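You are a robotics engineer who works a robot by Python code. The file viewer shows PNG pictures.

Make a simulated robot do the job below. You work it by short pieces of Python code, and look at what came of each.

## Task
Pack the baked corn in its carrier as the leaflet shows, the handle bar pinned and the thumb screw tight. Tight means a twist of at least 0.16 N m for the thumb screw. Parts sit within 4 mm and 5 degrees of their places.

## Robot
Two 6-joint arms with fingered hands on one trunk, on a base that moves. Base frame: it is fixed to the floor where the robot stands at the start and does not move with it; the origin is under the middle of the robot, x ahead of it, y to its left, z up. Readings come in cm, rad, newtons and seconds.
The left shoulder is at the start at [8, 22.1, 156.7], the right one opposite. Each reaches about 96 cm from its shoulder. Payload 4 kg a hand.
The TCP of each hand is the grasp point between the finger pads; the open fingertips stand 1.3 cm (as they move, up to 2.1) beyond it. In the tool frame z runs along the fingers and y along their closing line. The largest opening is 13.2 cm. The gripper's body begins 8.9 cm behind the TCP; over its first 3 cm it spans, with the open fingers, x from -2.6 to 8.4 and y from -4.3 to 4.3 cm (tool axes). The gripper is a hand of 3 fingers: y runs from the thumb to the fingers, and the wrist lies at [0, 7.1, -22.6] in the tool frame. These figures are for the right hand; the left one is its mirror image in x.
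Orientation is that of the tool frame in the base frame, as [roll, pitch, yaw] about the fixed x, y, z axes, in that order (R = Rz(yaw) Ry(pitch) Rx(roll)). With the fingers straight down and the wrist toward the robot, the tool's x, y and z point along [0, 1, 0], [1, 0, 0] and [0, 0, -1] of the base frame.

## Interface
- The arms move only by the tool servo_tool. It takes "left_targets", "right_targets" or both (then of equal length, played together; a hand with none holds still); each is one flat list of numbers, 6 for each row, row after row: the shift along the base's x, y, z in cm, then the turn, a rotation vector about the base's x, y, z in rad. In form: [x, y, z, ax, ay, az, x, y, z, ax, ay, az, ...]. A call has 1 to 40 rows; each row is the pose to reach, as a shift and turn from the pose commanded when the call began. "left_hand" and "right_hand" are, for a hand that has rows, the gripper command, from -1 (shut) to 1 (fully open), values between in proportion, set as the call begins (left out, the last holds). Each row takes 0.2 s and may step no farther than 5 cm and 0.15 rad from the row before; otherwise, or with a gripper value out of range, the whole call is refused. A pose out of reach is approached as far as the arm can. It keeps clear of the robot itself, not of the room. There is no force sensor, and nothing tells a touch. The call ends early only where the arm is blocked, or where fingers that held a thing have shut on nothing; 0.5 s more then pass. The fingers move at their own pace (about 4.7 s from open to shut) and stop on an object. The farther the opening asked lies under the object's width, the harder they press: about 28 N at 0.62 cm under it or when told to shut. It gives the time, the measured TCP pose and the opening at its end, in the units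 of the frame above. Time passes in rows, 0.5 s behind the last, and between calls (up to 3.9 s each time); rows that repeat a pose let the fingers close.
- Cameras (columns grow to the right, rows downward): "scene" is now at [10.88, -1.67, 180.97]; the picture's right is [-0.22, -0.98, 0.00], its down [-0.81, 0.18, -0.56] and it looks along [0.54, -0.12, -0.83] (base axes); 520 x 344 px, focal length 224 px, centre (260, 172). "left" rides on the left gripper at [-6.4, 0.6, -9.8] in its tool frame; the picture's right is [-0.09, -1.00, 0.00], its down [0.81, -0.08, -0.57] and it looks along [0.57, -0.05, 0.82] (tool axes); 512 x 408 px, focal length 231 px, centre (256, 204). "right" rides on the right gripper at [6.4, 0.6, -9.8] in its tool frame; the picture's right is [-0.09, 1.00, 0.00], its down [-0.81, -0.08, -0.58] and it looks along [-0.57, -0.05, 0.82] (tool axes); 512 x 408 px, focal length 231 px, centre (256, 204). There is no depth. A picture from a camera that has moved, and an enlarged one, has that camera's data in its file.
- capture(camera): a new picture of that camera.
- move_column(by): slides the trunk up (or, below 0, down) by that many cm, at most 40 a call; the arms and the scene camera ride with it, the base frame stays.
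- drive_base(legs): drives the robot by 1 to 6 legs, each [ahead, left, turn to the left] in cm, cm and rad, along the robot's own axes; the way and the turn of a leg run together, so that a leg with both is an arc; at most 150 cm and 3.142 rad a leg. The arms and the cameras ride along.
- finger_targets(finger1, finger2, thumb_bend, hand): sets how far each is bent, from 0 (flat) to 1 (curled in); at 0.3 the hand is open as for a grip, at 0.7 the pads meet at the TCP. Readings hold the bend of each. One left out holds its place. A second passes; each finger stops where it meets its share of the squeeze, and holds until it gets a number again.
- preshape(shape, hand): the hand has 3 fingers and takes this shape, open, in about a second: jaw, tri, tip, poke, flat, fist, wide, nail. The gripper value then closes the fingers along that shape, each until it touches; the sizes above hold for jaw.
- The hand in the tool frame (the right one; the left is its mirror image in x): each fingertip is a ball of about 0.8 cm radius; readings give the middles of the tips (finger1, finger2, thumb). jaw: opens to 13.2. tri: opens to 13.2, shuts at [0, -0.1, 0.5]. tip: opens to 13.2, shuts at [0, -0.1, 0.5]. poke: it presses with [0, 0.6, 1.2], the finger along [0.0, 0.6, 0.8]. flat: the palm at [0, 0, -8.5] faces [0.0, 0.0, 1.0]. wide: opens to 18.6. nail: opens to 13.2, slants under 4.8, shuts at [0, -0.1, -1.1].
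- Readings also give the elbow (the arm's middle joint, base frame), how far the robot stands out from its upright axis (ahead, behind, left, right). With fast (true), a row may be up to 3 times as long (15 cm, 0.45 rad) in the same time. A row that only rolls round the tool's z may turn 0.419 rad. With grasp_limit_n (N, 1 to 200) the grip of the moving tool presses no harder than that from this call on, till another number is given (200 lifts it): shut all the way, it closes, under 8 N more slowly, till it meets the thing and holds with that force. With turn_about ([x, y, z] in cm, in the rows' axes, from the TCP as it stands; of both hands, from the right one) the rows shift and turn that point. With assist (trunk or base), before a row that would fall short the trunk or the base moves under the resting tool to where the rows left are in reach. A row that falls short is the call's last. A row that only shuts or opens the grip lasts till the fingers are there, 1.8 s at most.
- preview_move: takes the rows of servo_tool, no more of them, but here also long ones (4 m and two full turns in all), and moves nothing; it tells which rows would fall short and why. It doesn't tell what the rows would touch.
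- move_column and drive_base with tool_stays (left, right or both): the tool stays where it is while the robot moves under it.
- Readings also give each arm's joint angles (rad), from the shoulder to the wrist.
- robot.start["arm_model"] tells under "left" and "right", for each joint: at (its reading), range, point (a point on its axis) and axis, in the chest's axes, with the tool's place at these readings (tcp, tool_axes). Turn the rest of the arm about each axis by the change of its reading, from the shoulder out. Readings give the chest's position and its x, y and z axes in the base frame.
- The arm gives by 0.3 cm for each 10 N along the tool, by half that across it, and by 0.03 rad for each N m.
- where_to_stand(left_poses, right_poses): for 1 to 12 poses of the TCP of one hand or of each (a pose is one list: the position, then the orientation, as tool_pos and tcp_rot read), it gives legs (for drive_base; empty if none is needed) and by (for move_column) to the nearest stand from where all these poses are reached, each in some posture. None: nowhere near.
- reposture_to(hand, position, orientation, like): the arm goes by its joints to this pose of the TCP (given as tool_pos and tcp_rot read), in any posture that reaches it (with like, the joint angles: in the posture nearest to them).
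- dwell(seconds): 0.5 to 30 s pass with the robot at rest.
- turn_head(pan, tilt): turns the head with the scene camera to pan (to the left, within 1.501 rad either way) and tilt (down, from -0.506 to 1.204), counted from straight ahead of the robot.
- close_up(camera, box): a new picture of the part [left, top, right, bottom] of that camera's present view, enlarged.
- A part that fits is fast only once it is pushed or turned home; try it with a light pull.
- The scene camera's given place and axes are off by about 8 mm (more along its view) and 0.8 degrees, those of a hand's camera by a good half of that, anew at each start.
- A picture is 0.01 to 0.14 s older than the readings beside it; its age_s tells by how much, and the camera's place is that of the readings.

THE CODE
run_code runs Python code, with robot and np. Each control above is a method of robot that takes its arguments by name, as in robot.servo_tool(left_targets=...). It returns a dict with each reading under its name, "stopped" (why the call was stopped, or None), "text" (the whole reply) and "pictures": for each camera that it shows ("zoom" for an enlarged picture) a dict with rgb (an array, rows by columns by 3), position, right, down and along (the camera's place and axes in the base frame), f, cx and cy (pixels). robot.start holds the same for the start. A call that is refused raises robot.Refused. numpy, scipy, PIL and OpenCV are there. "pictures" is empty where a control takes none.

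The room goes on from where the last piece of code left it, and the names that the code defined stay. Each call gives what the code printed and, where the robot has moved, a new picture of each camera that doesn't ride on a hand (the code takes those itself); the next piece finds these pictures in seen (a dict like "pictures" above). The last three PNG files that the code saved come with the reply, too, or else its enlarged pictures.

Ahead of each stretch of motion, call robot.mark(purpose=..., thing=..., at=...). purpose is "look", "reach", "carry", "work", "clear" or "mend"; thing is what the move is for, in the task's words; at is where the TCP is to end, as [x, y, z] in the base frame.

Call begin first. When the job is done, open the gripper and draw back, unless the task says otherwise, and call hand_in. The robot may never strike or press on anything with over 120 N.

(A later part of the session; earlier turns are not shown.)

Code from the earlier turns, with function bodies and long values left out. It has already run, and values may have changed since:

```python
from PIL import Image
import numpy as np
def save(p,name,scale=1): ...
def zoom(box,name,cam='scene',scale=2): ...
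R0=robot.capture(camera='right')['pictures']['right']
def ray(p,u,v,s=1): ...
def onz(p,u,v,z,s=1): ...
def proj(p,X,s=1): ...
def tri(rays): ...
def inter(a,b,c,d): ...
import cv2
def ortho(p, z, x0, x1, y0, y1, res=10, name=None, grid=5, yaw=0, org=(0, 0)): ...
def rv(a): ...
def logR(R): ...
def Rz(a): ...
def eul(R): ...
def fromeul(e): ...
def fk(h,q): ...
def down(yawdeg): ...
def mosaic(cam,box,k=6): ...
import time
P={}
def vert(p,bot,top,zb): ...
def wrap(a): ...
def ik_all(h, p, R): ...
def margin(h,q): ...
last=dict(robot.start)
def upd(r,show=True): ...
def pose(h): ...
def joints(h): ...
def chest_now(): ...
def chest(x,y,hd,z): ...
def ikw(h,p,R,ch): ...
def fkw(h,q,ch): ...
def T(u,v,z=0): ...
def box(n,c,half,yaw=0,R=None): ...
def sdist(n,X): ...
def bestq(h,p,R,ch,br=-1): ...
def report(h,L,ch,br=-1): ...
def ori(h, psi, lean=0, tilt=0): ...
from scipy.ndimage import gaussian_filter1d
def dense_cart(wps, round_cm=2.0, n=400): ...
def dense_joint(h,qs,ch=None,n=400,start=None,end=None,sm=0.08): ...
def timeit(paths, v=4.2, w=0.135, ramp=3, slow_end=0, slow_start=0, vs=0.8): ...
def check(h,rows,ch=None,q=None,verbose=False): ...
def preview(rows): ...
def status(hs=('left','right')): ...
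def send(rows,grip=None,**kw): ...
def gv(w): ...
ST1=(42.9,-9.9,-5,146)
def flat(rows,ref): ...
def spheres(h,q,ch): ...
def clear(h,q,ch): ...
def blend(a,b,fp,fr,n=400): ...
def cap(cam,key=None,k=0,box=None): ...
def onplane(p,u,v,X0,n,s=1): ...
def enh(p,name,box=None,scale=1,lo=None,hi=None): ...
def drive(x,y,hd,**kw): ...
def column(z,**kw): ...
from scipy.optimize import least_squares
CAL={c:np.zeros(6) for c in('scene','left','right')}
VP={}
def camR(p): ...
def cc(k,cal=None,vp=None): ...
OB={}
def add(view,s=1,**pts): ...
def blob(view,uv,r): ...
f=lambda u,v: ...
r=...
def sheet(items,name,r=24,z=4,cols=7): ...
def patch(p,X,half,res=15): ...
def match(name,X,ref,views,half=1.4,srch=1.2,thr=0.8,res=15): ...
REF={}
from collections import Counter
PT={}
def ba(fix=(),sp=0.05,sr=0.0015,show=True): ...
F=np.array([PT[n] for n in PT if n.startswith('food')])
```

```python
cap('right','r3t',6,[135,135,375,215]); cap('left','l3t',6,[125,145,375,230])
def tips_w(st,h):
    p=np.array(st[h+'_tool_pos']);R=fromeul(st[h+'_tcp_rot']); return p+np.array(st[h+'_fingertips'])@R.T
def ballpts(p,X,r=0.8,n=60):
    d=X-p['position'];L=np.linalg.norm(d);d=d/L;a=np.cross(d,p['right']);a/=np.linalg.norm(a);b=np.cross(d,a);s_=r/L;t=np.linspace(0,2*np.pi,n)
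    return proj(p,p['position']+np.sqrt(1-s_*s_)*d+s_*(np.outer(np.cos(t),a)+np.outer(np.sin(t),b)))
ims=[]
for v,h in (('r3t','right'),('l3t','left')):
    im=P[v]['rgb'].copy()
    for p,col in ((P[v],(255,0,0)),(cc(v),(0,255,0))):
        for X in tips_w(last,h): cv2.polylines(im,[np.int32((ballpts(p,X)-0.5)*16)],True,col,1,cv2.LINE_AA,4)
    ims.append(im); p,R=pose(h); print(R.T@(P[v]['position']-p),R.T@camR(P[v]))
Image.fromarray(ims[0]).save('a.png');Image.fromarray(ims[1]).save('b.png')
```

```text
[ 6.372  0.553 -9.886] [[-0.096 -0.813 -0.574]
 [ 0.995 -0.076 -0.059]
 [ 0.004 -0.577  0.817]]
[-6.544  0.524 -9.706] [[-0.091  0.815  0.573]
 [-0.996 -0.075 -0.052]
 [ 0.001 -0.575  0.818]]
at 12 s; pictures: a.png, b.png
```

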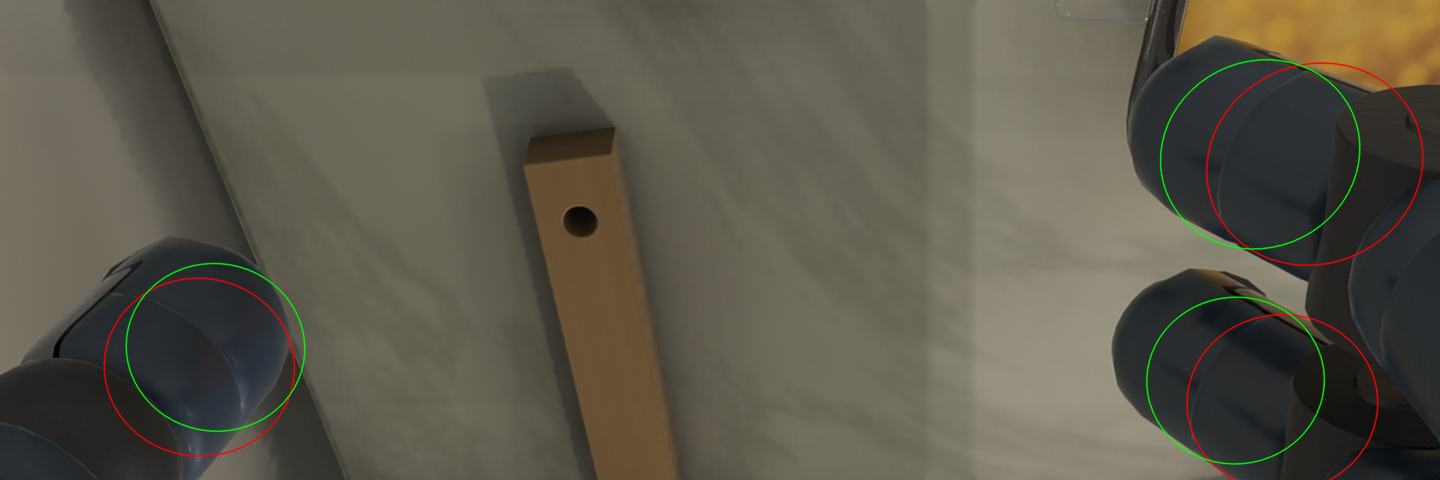

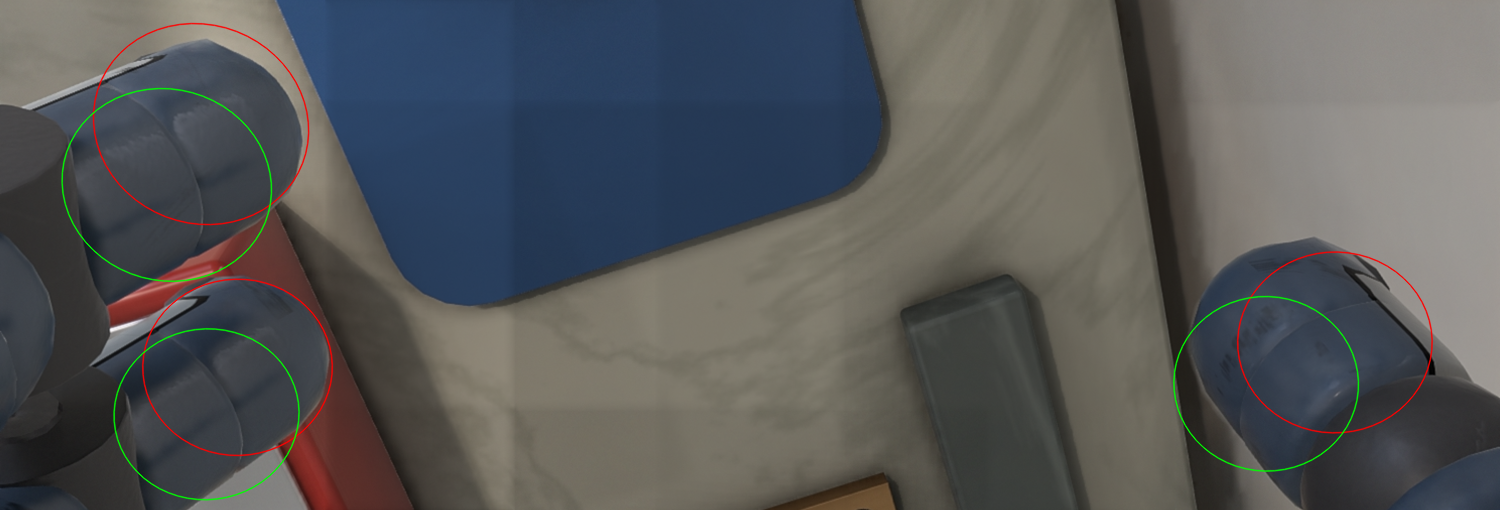

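```python
def nominal(h):
    sx=1 if h=='right' else -1; t=np.array([6.4*sx,0.6,-9.8]); e=-t[:2]/np.linalg.norm(t[:2]); a=np.radians(35.1)
    al=np.r_[e*np.sin(a),np.cos(a)]; dn=np.r_[e*np.cos(a),-np.sin(a)]; return t,np.array([np.cross(dn,al),dn,al]).T
for h,vs in (('right',['r0','r1','r2','r3']),('left',['l1','l2','l3'])):
    for v in vs:
        st=P[v]['state']; R=fromeul(st[h+'_tcp_rot']); print(v,R.T@(P[v]['position']-st[h+'_tool_pos'])-nominal(h)[0],np.degrees(logR(R.T@camR(P[v])@nominal(h)[1].T)))
def toolof(p):
    t,Rn=nominal(p['cam']); R=camR(p)@Rn.T; return np.array(p['position'])-R@t,R
TIPOB=[('r3t',(1.2,4.79,0.48),(1230,139)),('r3t',(-1.2,4.79,0.48),(1202,358)),('r3t',(0,-4.89,0.45),(195,335)),
       ('l3t',(-1.2,4.79,0.48),(197,143)),('l3t',(1.2,4.79,0.48),(236,367)),('l3t',(0,-4.89,0.45),(1288,336))]
FIXZ={}
def ba(sp=0.04,sr=0.001,show=True):
    names=[n for n in OB if len(OB[n])>1]; views=sorted({v for n in names for v in OB[n]}); cams=['scene','left','right']
    X0=np.array([tri([ray(cc(v),*uv) for v,uv in OB[n].items()])[0] for n in names])
    x0=np.r_[np.concatenate([CAL[c] for c in cams]),np.concatenate([VP.get(v,np.zeros(6)) for v in views]),X0.ravel()]
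    o=18+6*len(views); idx={v:[i for i,n in enumerate(names) if v in OB[n]] for v in views}; UV={v:np.array([OB[names[i]][v] for i in idx[v]]) for v in views}
    TW=[toolof(P[v])[0]+toolof(P[v])[1]@np.array(x) for v,x,uv in TIPOB]
    groups=[[i for i,n in enumerate(names) if n.startswith(g)] for g in ('food','h','tab','dw','cb')]
    def res(x,split=False):
        X=x[o:].reshape(-1,3); r=[]
        for k,v in enumerate(views):
            ci=cams.index(P[v]['cam']); r.append(((proj(cc(v,x[6*ci:6*ci+6],x[18+6*k:24+6*k]),X[idx[v]])-UV[v])/(0.25+0.4*P[v]['f']/1380)).ravel())
        if split: return r
        r0=np.concatenate(r); r=[np.sign(r0)*np.sqrt(2*4*(np.sqrt(1+r0**2/4)-1))]
        r.append(x[:18]/np.array([.7,.7,1,.012,.012,.012]+[.4,.4,.6,.007,.007,.007]*2)*0.7); r.append(x[18:o]/np.tile([sp]*3+[sr]*3,len(views)))
        for (v,_,uv),W in zip(TIPOB,TW):
            ci=cams.index(P[v]['cam']); r.append((proj(cc(v,x[6*ci:6*ci+6],np.zeros(6)),W)-uv)/12)
        for g in groups:
            if len(g)>1: r.append((X[g,2]-X[g,2].mean())/0.04)
        for n,z in FIXZ.items(): r.append([(X[names.index(n),2]-z)/0.05])
        return np.concatenate(r)
    s=least_squares(res,x0,x_scale='jac',max_nfev=12); x=s.x; sd=np.sqrt(np.diag(np.linalg.inv(s.jac.T@s.jac)))
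    for i,c in enumerate(cams): CAL[c]=x[6*i:6*i+6]; print(c,CAL[c][:3],np.degrees(CAL[c][3:]),'sd',sd[6*i:6*i+3],np.degrees(sd[6*i+3:6*i+6]))
    for k,(v,r) in enumerate(zip(views,res(x,True))):
        VP[v]=x[18+6*k:24+6*k]
        if show: print(v,len(r)//2,'rms %.2f max %.1f %s'%(np.sqrt((r**2).mean()),np.abs(r).max(),names[idx[v][np.abs(r).argmax()//2]]),VP[v][:3],np.degrees(VP[v][3:]))
    for i,n in enumerate(names): PT[n]=x[o+3*i:o+3*i+3]
add('s3',dwBL=(609,513),dwBR=(1033,456),dwFL=(630,731),dwFR=(1077,665),cbBL=(582,474),cbBR=(1031,413),cbFR=(1101,745),cbFL=(614,818))
add('r2z',0.5,dwFR=(751,720),dwBR=(496,751),dwFL=(820,1000),dwBL=(642,1014),cbFR=(834,565))
add('l3z',0.5,dwBL=(155,866),dwFR=(181,1121),cbBR=(368,987),cbFR=(164,1062))
add('s0',cbBL=(1130,372),cbFR=(1570,577),cbFL=(1150,626))
ba()
for n in PT:
    if not n.startswith('food'): print(n,PT[n])
F=np.array([PT[n] for n in PT if n.startswith('food')]); print(F[:,2].mean(),F[:,2].std())
sheet([(v,n,proj(cc(v),PT[n])) for n in OB if n[:2] in('dw','cb') for v in ('s0','s3','r2z','l3z','l2z')],'a.png',r=25,z=3,cols=10)
```

```text
r0 [ 0.06   0.085 -0.104] [ 0.118  0.058 -0.006]
r1 [-0.117 -0.156 -0.186] [ 0.057 -0.012 -0.047]
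r2 [-0.139  0.059  0.056] [-0.062 -0.088 -0.036]
r3 [-0.028 -0.047 -0.086] [ 0.235 -0.105  0.147]
l1 [-0.118 -0.017  0.126] [ 0.166 -0.012 -0.028]
l2 [-0.102  0.053  0.006] [-0.005  0.022 -0.102]
l3 [-0.144 -0.076  0.094] [-0.062  0.022  0.109]
scene [-0.031 -1.054  0.1  ] [-0.043  0.39   0.104] sd [0.221 0.193 0.141] [0.101 0.119 0.071]
left [ 0.195 -0.183 -0.499] [0.085 0.28  0.395] sd [0.071 0.067 0.118] [0.092 0.081 0.081]
right [ 0.213  0.514 -0.978] [0.283 0.16  0.132] sd [0.046 0.058 0.072] [0.068 0.066 0.062]
l2z 1 rms 0.17 max 0.2 hBL [-0.004  0.007 -0.011] [0.032 0.024 0.003]
l3z 11 rms 1.21 max 3.7 cbBR [0.014 0.012 0.007] [-0.026 -0.029 -0.005]
r1 17 rms 0.21 max 0.4 food0_2 [-0.019 -0.003  0.007] [-0.001  0.02  -0.023]
r2z 39 rms 0.71 max 5.8 cbFR [ 0.042 -0.036  0.028] [-0.013 -0.037 -0.063]
r3z 33 rms 0.22 max 0.8 food7_4 [-0.039  0.021 -0.035] [-0.017  0.037  0.071]
s0 50 rms 0.47 max 3.8 cbFR [ 0.01  -0.014 -0.021] [0.009 0.001 0.003]
s3 23 rms 1.14 max 3.5 dwBL [-0.003  0.012  0.024] [-0.011 -0.    -0.002]
hFL [85.428 -7.551 80.923]
hBL [ 98.824 -10.018  80.917]
hBR [ 93.638 -38.406  80.902]
hFR [ 80.231 -35.941  80.911]
bL [101.159 -30.123  81.706]
bM [ 98.426 -42.507  81.742]
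bR [ 95.678 -54.861  81.675]
dwBL [71.797 -5.086 89.983]
dwBR [ 68.82  -33.783  89.992]
dwFL [58.193 -3.712 90.034]
dwFR [ 55.296 -32.366  89.959]
cbBL [77.144 -3.027 80.982]
cbBR [ 73.524 -36.937  81.061]
cbFR [ 49.787 -34.555  80.926]
cbFL [53.377 -0.716 80.976]
84.06997639837797 0.005937394276242803
at 12 s; pictures: a.png
```

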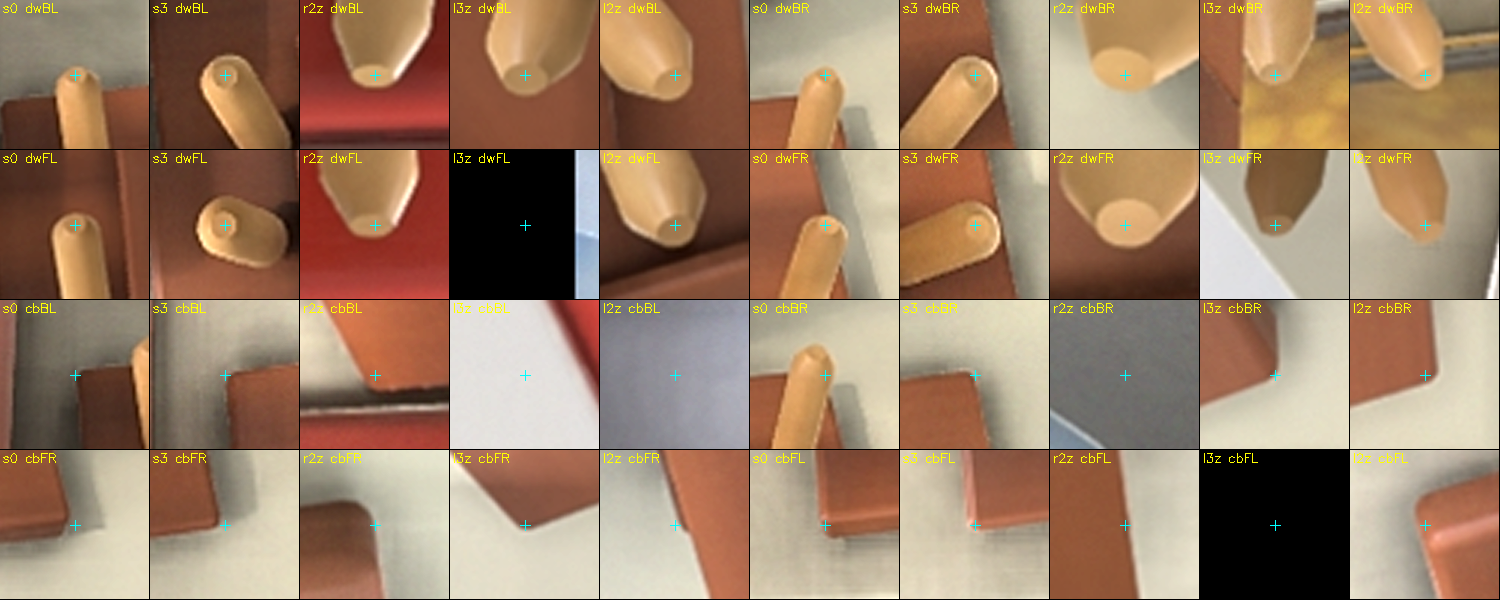

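```python
offs={'dwBL':dict(s0=(1,-2),s3=(0,-1),r2z=(-3,1),l3z=(0,4),l2z=(-4,5)),'dwBR':dict(s0=(1,-1),s3=(2,-1),r2z=(-1,-6),l3z=(-2,-2),l2z=(1,1)),
'dwFL':dict(s0=(1,-3),s3=(-2,-1),r2z=(-5,0),l2z=(1,4)),'dwFR':dict(s0=(1,-2),s3=(3,2),r2z=(3,-2),l3z=(1,1),l2z=(3,4))}
for n in offs:
    for v,o in offs[n].items(): OB[n][v]=proj(cc(v),PT[n])+np.array(o)/3
for n in list(OB):
    if n.startswith('cb'): del OB[n]; PT.pop(n,None)
ba(show=False)
print(tri([ray(cc('r1'),577,381),ray(cc('r0'),254,144),ray(cc('s1'),1170,652),ray(cc('l2'),584*1.5,780*1.5)]))
k=0
for u in np.arange(54,114,4):
    for v in np.arange(-63,60,4):
        X=T(u,v,79.8); k+=1
        n='tab%d'%k
        match(n,X,'s0',['r0','r1','r2z','r3z','s3','l2z','l3z'],half=2,srch=0.7,thr=0.7,res=10)
        if n in OB:
            ok=True
            for vv,uv in OB[n].items():
                c=P[vv]['rgb'][int(uv[1]),int(uv[0])].astype(float); t=patch(cc(vv),X,2,10)
                if t is None or np.abs(t).max()>0.13: ok=False
            if not ok: del OB[n]
for n in OB:
    if n.startswith('tab'): print(n,list(OB[n]),*[np.round(x,2) for x in tri([ray(cc(v),*uv) for v,uv in OB[n].items()])])
```

```text
scene [ 0.222 -0.526  0.243] [0.207 0.283 0.042] sd [0.182 0.167 0.129] [0.093 0.1   0.066]
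left [ 0.222 -0.159 -0.515] [0.103 0.23  0.412] sd [0.067 0.064 0.112] [0.077 0.073 0.067]
right [ 0.238  0.512 -0.943] [0.315 0.135 0.041] sd [0.045 0.058 0.07 ] [0.067 0.065 0.057]
(array([ 38.419, -73.007,  79.987]), [np.float64(0.1293042381347539), np.float64(0.3185135172645345), np.float64(0.23606125999104693), np.float64(0.4107851026801592)])
tab3 ['r0', 'r1', 'l2z', 's0'] [ 43.15 -63.76  79.97] [0.03 0.02 0.04 0.02]
tab5 ['r1', 's3', 'l2z', 's0'] [ 44.58 -55.89  79.99] [0.03 0.04 0.03 0.02]
tab7 ['s3', 's0'] [ 46.04 -48.01  79.91] [0.04 0.04]
tab25 ['l2z', 's0'] [59.05 22.66 79.92] [0.04 0.04]
tab26 ['s3', 'l2z', 's0'] [59.7  26.58 79.97] [0.01 0.   0.01]
tab33 ['r0', 'r1', 'l2z', 's0'] [ 46.34 -68.41  79.96] [0.05 0.05 0.05 0.01]
tab34 ['r1', 's0'] [ 47.22 -64.69  79.55] [0.03 0.03]
tab36 ['r2z', 's0'] [ 49.02 -57.21  78.76] [0.09 0.09]
tab38 ['r2z', 's0'] [ 50.14 -48.77  79.81] [0.15 0.15]
tab40 ['r2z', 's3', 's0'] [ 51.42 -40.9   80.01] [0.03 0.05 0.05]
tab64 ['r0', 'r1', 's0'] [ 50.27 -69.12  79.95] [0.03 0.04 0.  ]
tab65 ['r0', 'r1', 's0'] [ 50.96 -65.14  80.02] [0.04 0.03 0.01]
tab88 ['l2z', 's0'] [67.66 25.18 79.85] [0.02 0.02]
tab95 ['r0', 'r1', 's0'] [ 54.19 -69.83  79.96] [0.04 0.04 0.01]
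tab126 ['r0', 'r1', 's0'] [ 58.2  -70.6   79.88] [0.04 0.03 0.04]
tab157 ['r0', 'r1', 's0'] [ 62.03 -71.23  80.  ] [0.04 0.03 0.02]
tab164 ['s3', 'l2z', 'l3z', 's0'] [ 67.25 -43.93  79.91] [0.08 0.08 0.14 0.15]
tab188 ['r0', 's0'] [ 65.87 -71.86  80.11] [0.03 0.03]
tab195 ['s3', 'l3z', 's0'] [ 71.05 -44.52  79.91] [0.   0.01 0.  ]
tab210 ['s3', 's0'] [81.96 14.28 79.67] [0.19 0.19]
tab213 ['l3z', 's0'] [84.31 26.17 79.57] [0.14 0.14]
tab219 ['r0', 's0'] [ 69.8  -72.6   80.03] [0.07 0.07]
tab226 ['s3', 'l3z', 's0'] [ 75.02 -45.27  79.94] [0.1  0.06 0.05]
tab227 ['s3', 's0'] [ 75.73 -41.33  79.88] [0. 0.]
tab234 ['l3z', 's0'] [ 81.14 -13.79  79.23] [0.11 0.11]
tab257 ['r2z', 's3', 'l3z', 's0'] [ 78.91 -45.93  79.97] [0.07 0.06 0.03 0.03]
tab258 ['s3', 'l3z', 's0'] [ 79.96 -42.12  79.67] [0.14 0.06 0.13]
tab288 ['r2z', 's3', 'l3z', 's0'] [ 82.75 -46.62  79.95] [0.07 0.09 0.08 0.06]
tab289 ['r2z', 's3', 'l3z', 's0'] [ 83.15 -42.48  80.04] [0.11 0.09 0.12 0.31]
tab299 ['s3', 'l3z', 's0'] [90.71 -3.8  80.02] [0.3  0.05 0.34]
tab300 ['s3', 'l2z', 'l3z', 's0'] [91.5   0.45 79.89] [0.02 0.03 0.03 0.02]
tab318 ['r3z', 's3', 'l3z', 's0'] [ 86.03 -51.32  79.91] [0.02 0.05 0.02 0.02]
tab319 ['r2z', 'r3z', 's3', 'l3z', 's0'] [ 86.76 -47.39  79.92] [0.02 0.01 0.01 0.02 0.01]
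tab320 ['r2z', 'r3z', 's3', 'l3z', 's0'] [ 87.53 -43.52  79.93] [0.03 0.04 0.04 0.08 0.06]
tab330 ['l2z', 'l3z', 's0'] [94.62 -4.24 80.04] [0.04 0.06 0.06]
tab331 ['r3z', 's3', 'l2z', 'l3z', 's0'] [95.42 -0.26 79.92] [0.02 0.04 0.04 0.03 0.01]
tab348 ['r3z', 's3', 'l3z', 's0'] [ 89.27 -56.1   79.92] [0.01 0.11 0.01 0.1 ]
tab349 ['r3z', 's3', 'l3z', 's0'] [ 89.93 -52.04  79.9 ] [0.02 0.   0.06 0.05]
tab350 ['r2z', 'r3z', 's3', 'l3z', 's0'] [ 90.75 -48.2   79.89] [0.03 0.04 0.03 0.04 0.05]
tab351 ['r2z', 'r3z', 's3', 'l3z', 's0'] [ 91.46 -44.23  79.9 ] [0.04 0.01 0.   0.02 0.03]
tab361 ['r3z', 's3', 'l2z', 'l3z', 's0'] [98.65 -4.95 79.94] [0.06 0.02 0.04 0.01 0.06]
tab362 ['r3z', 's3', 'l2z', 'l3z', 's0'] [99.37 -0.99 79.92] [0.03 0.02 0.02 0.01 0.02]
tab405 ['l3z', 's0'] [ 93.5  -77.07  79.88] [0.04 0.04]
tab406 ['l3z', 's0'] [ 94.16 -73.09  79.94] [0.05 0.05]
tab419 ['r3z', 's3', 's0'] [103.39 -21.89  80.  ] [0.05 0.2  0.18]
tab425 ['s3', 'l2z', 'l3z', 's0'] [107.79   1.43  79.98] [0.27 0.14 0.07 0.11]
tab436 ['l3z', 's0'] [ 97.41 -77.77  79.89] [0.05 0.05]
tab437 ['s3', 'l3z', 's0'] [ 98.14 -73.84  79.9 ] [0.01 0.05 0.04]
tab438 ['s3', 'l3z', 's0'] [ 98.83 -69.89  79.9 ] [0.01 0.07 0.06]
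tab441 ['r3z', 's3', 'l3z', 's0'] [100.99 -58.08  79.91] [0.01 0.02 0.07 0.07]
tab442 ['r3z', 's3', 'l3z', 's0'] [101.74 -54.19  79.94] [0.02 0.01 0.01 0.02]
tab443 ['r3z', 's3', 'l3z', 's0'] [102.42 -50.27  79.92] [0.01 0.01 0.03 0.05]
tab444 ['r3z', 'l3z', 's0'] [103.13 -46.3   79.95] [0.01 0.05 0.05]
tab445 ['r3z', 's3', 'l3z', 's0'] [103.9  -42.42  79.95] [0.   0.01 0.01 0.  ]
tab446 ['r3z', 's3', 'l3z', 's0'] [104.62 -38.5   79.94] [0.   0.01 0.02 0.01]
tab449 ['r3z', 's3', 'l2z', 'l3z', 's0'] [106.75 -26.69  79.97] [0.03 0.03 0.02 0.03 0.01]
tab450 ['r3z', 's3', 'l3z', 's0'] [107.5  -22.78  79.96] [0.01 0.01 0.03 0.01]
tab456 ['s3', 'l2z', 'l3z', 's0'] [111.8    0.79  79.98] [0.03 0.03 0.03 0.01]
tab457 ['r3z', 's3', 'l2z', 'l3z', 's0'] [112.55   4.67  79.92] [0.01 0.02 0.09 0.03 0.05]
tab458 ['s3', 'l2z', 'l3z', 's0'] [113.37   8.66  79.9 ] [0.04 0.06 0.04 0.03]
tab459 ['s3', 'l2z', 'l3z', 's0'] [114.02  12.57  79.95] [0.04 0.01 0.06 0.02]
tab460 ['s3', 'l2z', 'l3z', 's0'] [114.76  16.48  79.92] [0.02 0.02 0.03 0.03]
tab461 ['s3', 'l2z', 'l3z', 's0'] [115.5   20.43  79.9 ] [0.03 0.03 0.04 0.02]
tab462 ['s3', 'l2z', 'l3z', 's0'] [116.21  24.34  79.91] [0.05 0.02 0.06 0.03]
at 12 s; pictures: none, as the robot has not moved
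```

```python
for n in list(OB):
    if n.startswith('tab'):
        X,e=tri([ray(cc(v),*uv) for v,uv in OB[n].items()])
        if len(e)<3 or max(e)>0.085 or abs(X[2]-79.95)>0.12: del OB[n]
t0=time.time(); ba(); print(time.time()-t0)
for n in PT:
    if n[:3] not in('foo','tab'): print(n,PT[n])
ZT=np.mean([PT[n][2] for n in PT if n.startswith('tab')]); print(ZT,np.mean([PT[n][2] for n in PT if n.startswith('food')]))
def rect(pre):
    A={k:PT[pre+k] for k in('BL','BR','FL','FR')}; c=sum(A.values())/4; d=A['BL']+A['FL']-A['BR']-A['FR']; e=A['BL']-A['FL']+A['BR']-A['FR']
    return c,np.degrees(np.arctan2(d[1],d[0]))-90,np.linalg.norm(d)/2,np.linalg.norm(e)/2
print(rect('dw'),rect('h'))
CC,CY=rect('dw')[:2]
ortho(cc('s3'),81.8,-13,13,-19,19,35,'a.png',2,np.radians(CY),CC)
ortho(cc('r2z'),81.8,-13,13,-19,19,35,'b.png',2,np.radians(CY),CC)
save(P['r3z'],'c.png',0.6)
```

```text
scene [ 0.203 -0.58   0.208] [0.195 0.29  0.08 ] sd [0.103 0.102 0.098] [0.06  0.061 0.053]
left [ 0.204 -0.203 -0.546] [0.076 0.259 0.446] sd [0.06  0.057 0.093] [0.051 0.055 0.054]
right [ 0.262  0.523 -0.951] [0.3   0.095 0.049] sd [0.034 0.048 0.062] [0.05  0.05  0.048]
l2z 21 rms 0.53 max 1.8 tab458 [0.028 0.019 0.01 ] [ 0.071  0.009 -0.052]
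l3z 39 rms 0.59 max 2.1 tab320 [-0.016  0.013 -0.015] [-0.06  -0.012  0.049]
r0 7 rms 0.12 max 0.2 tab3 [ 0.004 -0.009  0.005] [-0.013 -0.008 -0.006]
r1 25 rms 0.23 max 0.7 tab33 [-0.009 -0.008 -0.011] [ 0.005 -0.002 -0.041]
r2z 44 rms 0.34 max 1.3 tab350 [ 0.024 -0.041  0.008] [-0.038 -0.044 -0.048]
r3z 50 rms 0.40 max 1.8 tab350 [-0.036  0.027 -0.   ] [0.003 0.045 0.093]
s0 90 rms 0.35 max 1.7 tab330 [ 0.008 -0.008 -0.013] [0.002 0.027 0.007]
s3 49 rms 0.43 max 1.7 tab257 [-0.004  0.007  0.015] [-0.005 -0.027 -0.008]
1.9045135974884033
hFL [85.392 -7.578 80.938]
hBL [ 98.792 -10.027  80.947]
hBR [ 93.612 -38.395  80.941]
hFR [ 80.216 -35.957  80.944]
bL [101.129 -30.122  81.758]
bM [ 98.4   -42.488  81.792]
bR [ 95.663 -54.843  81.744]
dwBL [71.727 -5.158 89.983]
dwBR [ 68.759 -33.836  89.972]
dwFL [58.179 -3.793 89.987]
dwFR [ 55.225 -32.432  89.973]
79.96834821387043 84.05820421883406
(array([ 63.472, -18.805,  89.979]), np.float64(-5.898919037538093), np.float64(28.811156410855215), np.float64(13.61213907868518)) (array([ 89.503, -22.989,  80.942]), np.float64(-10.342879516871278), np.float64(28.841664572337145), np.float64(13.61975514862761))
at 12 s; pictures: a.png, b.png, c.png
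```

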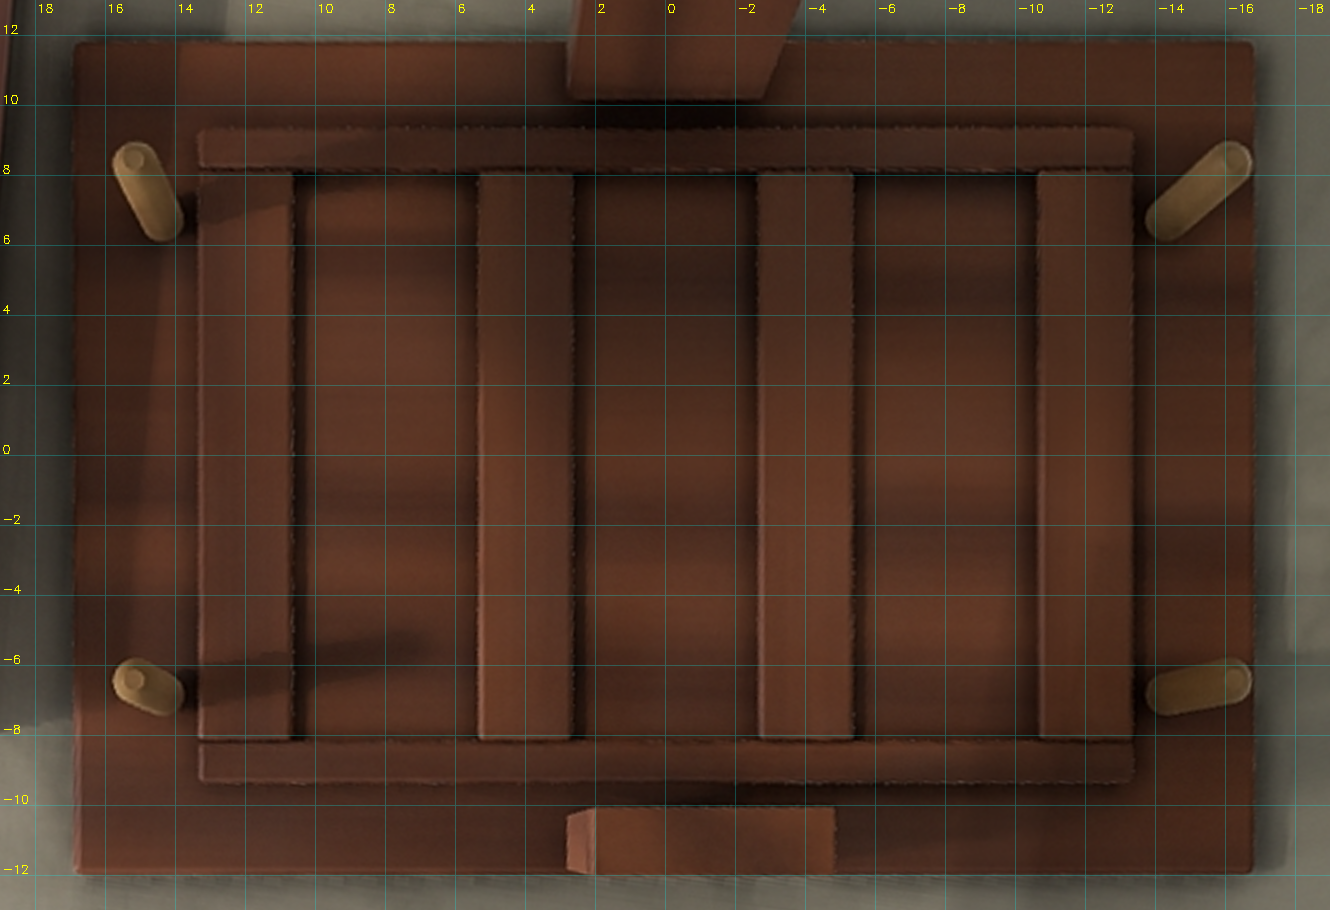

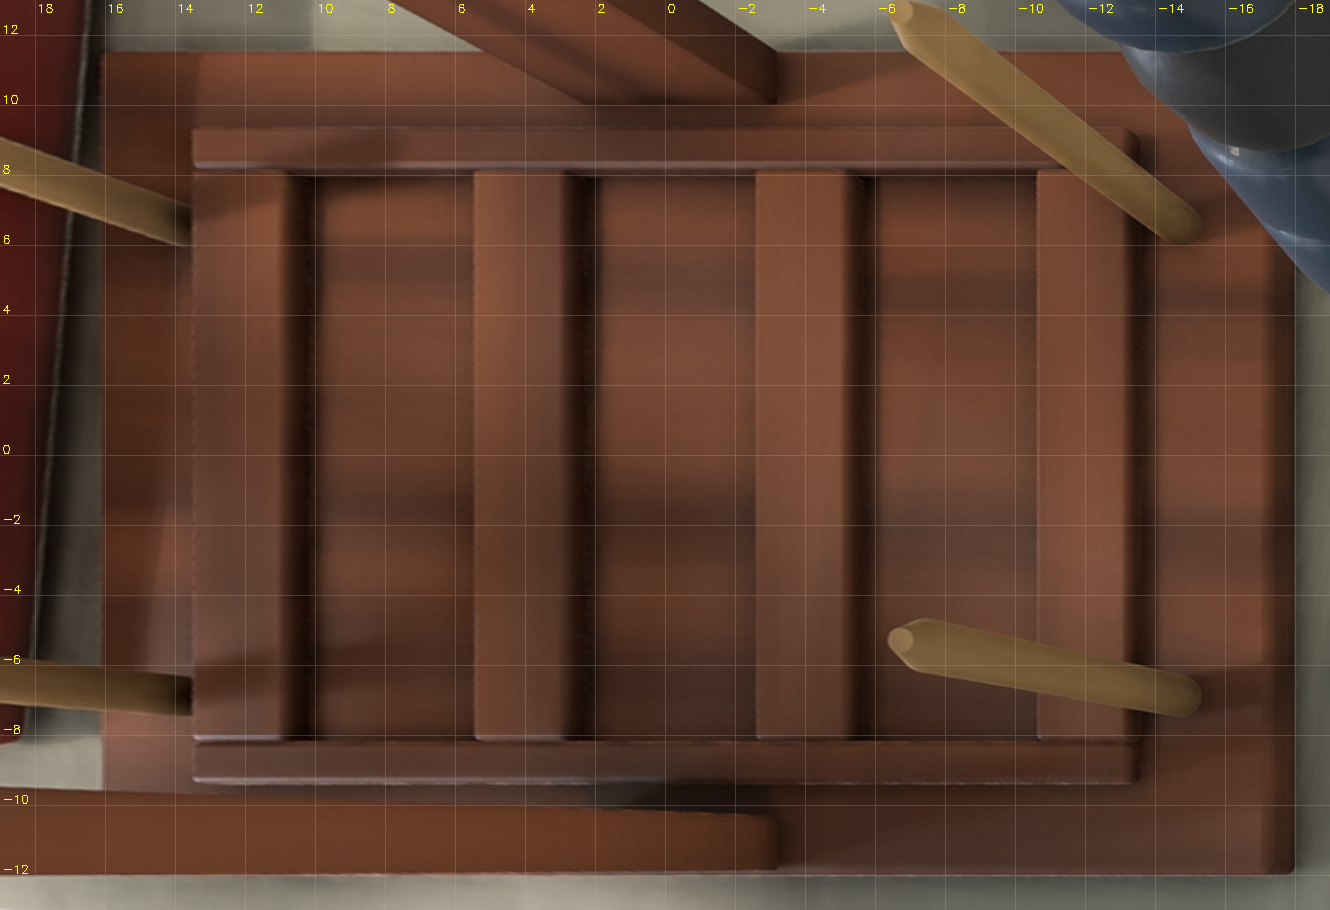

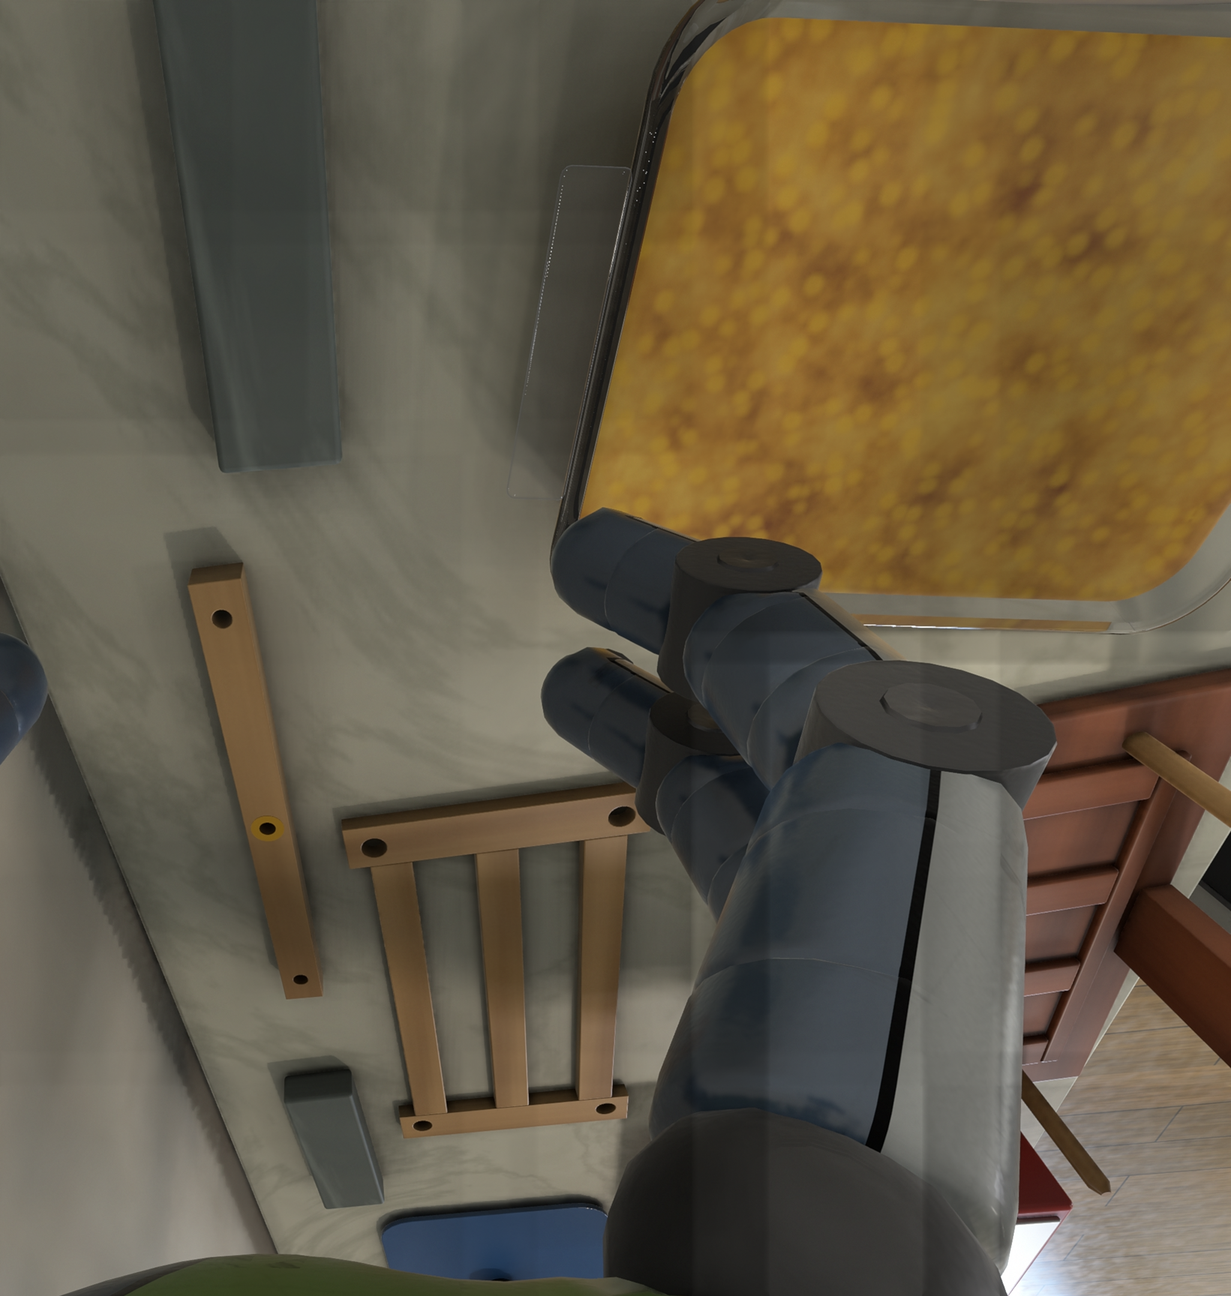

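```python
from scipy.ndimage import map_coordinates
from scipy.spatial import ConvexHull
_s=np.array([[np.cos(a)*np.cos(b),np.sin(a)*np.cos(b),np.sin(b)] for a in np.linspace(0,np.pi/2,5) for b in np.linspace(0,np.pi/2,5)])
def rbox(hx,hy,hz,r=0.1):
    c=np.array([hx-r,hy-r,hz-r])+r*_s
    return np.concatenate([c*[a,b,d] for a in(-1,1) for b in(-1,1) for d in(-1,1)])
def find_edges(img,pts,nrm,srch,wid=2):
    t=np.arange(-srch,srch+0.01,0.5); tg=np.c_[-nrm[:,1],nrm[:,0]]; prof=0
    for w in np.arange(-wid,wid+1):
        Q=pts[:,None]+nrm[:,None]*t[None,:,None]+tg[:,None]*w-0.5
        prof=prof+cv2.remap(img,Q[...,0].astype(np.float32),Q[...,1].astype(np.float32),cv2.INTER_LINEAR,borderMode=cv2.BORDER_REPLICATE).astype(float)
    g=np.linalg.norm(gaussian_filter1d(prof/(2*wid+1),1.8,axis=1,order=1),axis=2)*2
    gw=g*np.exp(-0.5*(t/srch*1.2)**2); i=gw.argmax(1).clip(1,len(t)-2); k=np.arange(len(i))
    a,b,c=g[k,i-1],g[k,i],g[k,i+1]; d=(0.5*(a-c)/np.minimum(a-2*b+c,-1e-6)).clip(-1,1)
    return t[i]+0.5*d,b
def fitsil(model,x0,views,sig=None,srchs=(12,6,3,3),masks={},name=None,gmin=2.0,step=6,pad=30):
    # model(x, view)-> list of convex vertex sets (world)
    x=np.array(x0,float); sig=np.ones(len(x))*10 if sig is None else np.array(sig,float); C={v:cc(v) for v in views}
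    for sr in srchs:
        obs=[]
        for v in views:
            H,W=P[v]['rgb'].shape[:2]
            for bi,V in enumerate(model(x,v)):
                uv=proj(C[v],V); hi=ConvexHull(uv).vertices; A=hi;B=np.roll(hi,-1); L=np.linalg.norm(uv[B]-uv[A],axis=1); S=np.r_[0,np.cumsum(L)]
                s_=np.arange(step/2,S[-1],step); j=np.searchsorted(S,s_,'right')-1; t=((s_-S[j])/L[j])[:,None]; A,B=A[j],B[j]
                pt=uv[A]*(1-t)+uv[B]*t; d=(uv[B]-uv[A])/L[j][:,None]; nr=np.c_[d[:,1],-d[:,0]]
                ok=(pt[:,0]>3)&(pt[:,0]<W-3)&(pt[:,1]>3)&(pt[:,1]<H-3)
                if v in masks: ok&=masks[v](pt)
                if not ok.any(): continue
                A,B,t,pt,nr=A[ok],B[ok],t[ok],pt[ok],nr[ok]; off,g=find_edges(P[v]['rgb'],pt,nr,sr); ok=g>gmin
                obs.append((v,bi,A[ok],B[ok],t[ok],(pt+nr*off[:,None])[ok],nr[ok]))
        def res(y):
            M={v:model(y,v) for v in views}
            r=np.concatenate([((proj(C[v],M[v][bi][A])*(1-t)+proj(C[v],M[v][bi][B])*t-e)*nr).sum(1) for v,bi,A,B,t,e,nr in obs])
            c_=max(0.7,sr/5); return np.r_[np.sign(r)*np.sqrt(np.log1p((r/c_)**2))*0.5,(y-x0)/sig]
        s=least_squares(res,x); x=s.x
    r=s.fun[:-len(x)]; print('fit',x,'n',len(r),'inl %.2f'%np.mean(np.abs(r)<0.55))
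    if name:
        tiles=[]
        for v in views:
            im=P[v]['rgb'].copy(); allp=[]
            for V in model(x,v):
                uv=proj(C[v],V); uv=uv[ConvexHull(uv).vertices]; allp.append(uv)
            a=np.concatenate(allp); l,t_=np.maximum(a.min(0)-pad,0).astype(int); r_,b_=np.minimum(a.max(0)+pad,im.shape[1::-1]).astype(int); c=im[t_:b_,l:r_]; z=min(700/c.shape[1],500/c.shape[0])
            c=cv2.resize(c,None,fx=z,fy=z,interpolation=cv2.INTER_CUBIC); c=(c*min(2,240/np.percentile(c,99.5))).clip(0,255).astype(np.uint8)
            for uv in allp: cv2.polylines(c,[np.int32(((uv-[l,t_])*z-0.5)*16)],True,(0,255,0),1,cv2.LINE_AA,4)
            T_=np.zeros((502,702,3),np.uint8); T_[:c.shape[0],:c.shape[1]]=c; cv2.putText(T_,v,(2,12),0,0.5,(255,255,0),1); tiles.append(T_)
        if len(tiles)%2: tiles.append(tiles[0]*0)
        Image.fromarray(np.vstack([np.hstack(tiles[i:i+2]) for i in range(0,len(tiles),2)])).save(name)
    return x
def boxmodel(r): return lambda x,v:[rbox(x[3]/2,x[4]/2,x[5]/2,r)@Rz(np.radians(x[2])).T+[x[0],x[1],ZT+x[5]/2]]
a=onz(cc('s3'),600,115,82.4); b=onz(cc('s3'),1344,146,82.4); print(a,b)
xA=fitsil(boxmodel(0.25),[a[0],a[1],-8,5,16,2.4],['s0','s3','l3z','r3z','l2z'],name='a.png')
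xB=fitsil(boxmodel(0.25),[b[0],b[1],-15,5,16,2.4],['s0','s3','l3z','r3z'],name='b.png')
xBar=fitsil(boxmodel(0.05),[98.4,-42.49,-12.46,2.4,28.8,1.8],['s0','s3','l3z','r3z'],name='c.png')
```

```text
[105.372 -10.17   82.4  ] [ 88.497 -67.764  82.4  ]
fit [105.635 -10.151  -8.832   4.996  15.983   2.178] n 556 inl 0.97
fit [ 88.523 -68.008 -15.605   4.971  15.988   2.158] n 538 inl 0.97
fit [ 98.459 -42.509 -12.52    2.277  29.015   1.794] n 641 inl 0.80
at 12 s; pictures: a.png, b.png, c.png
```

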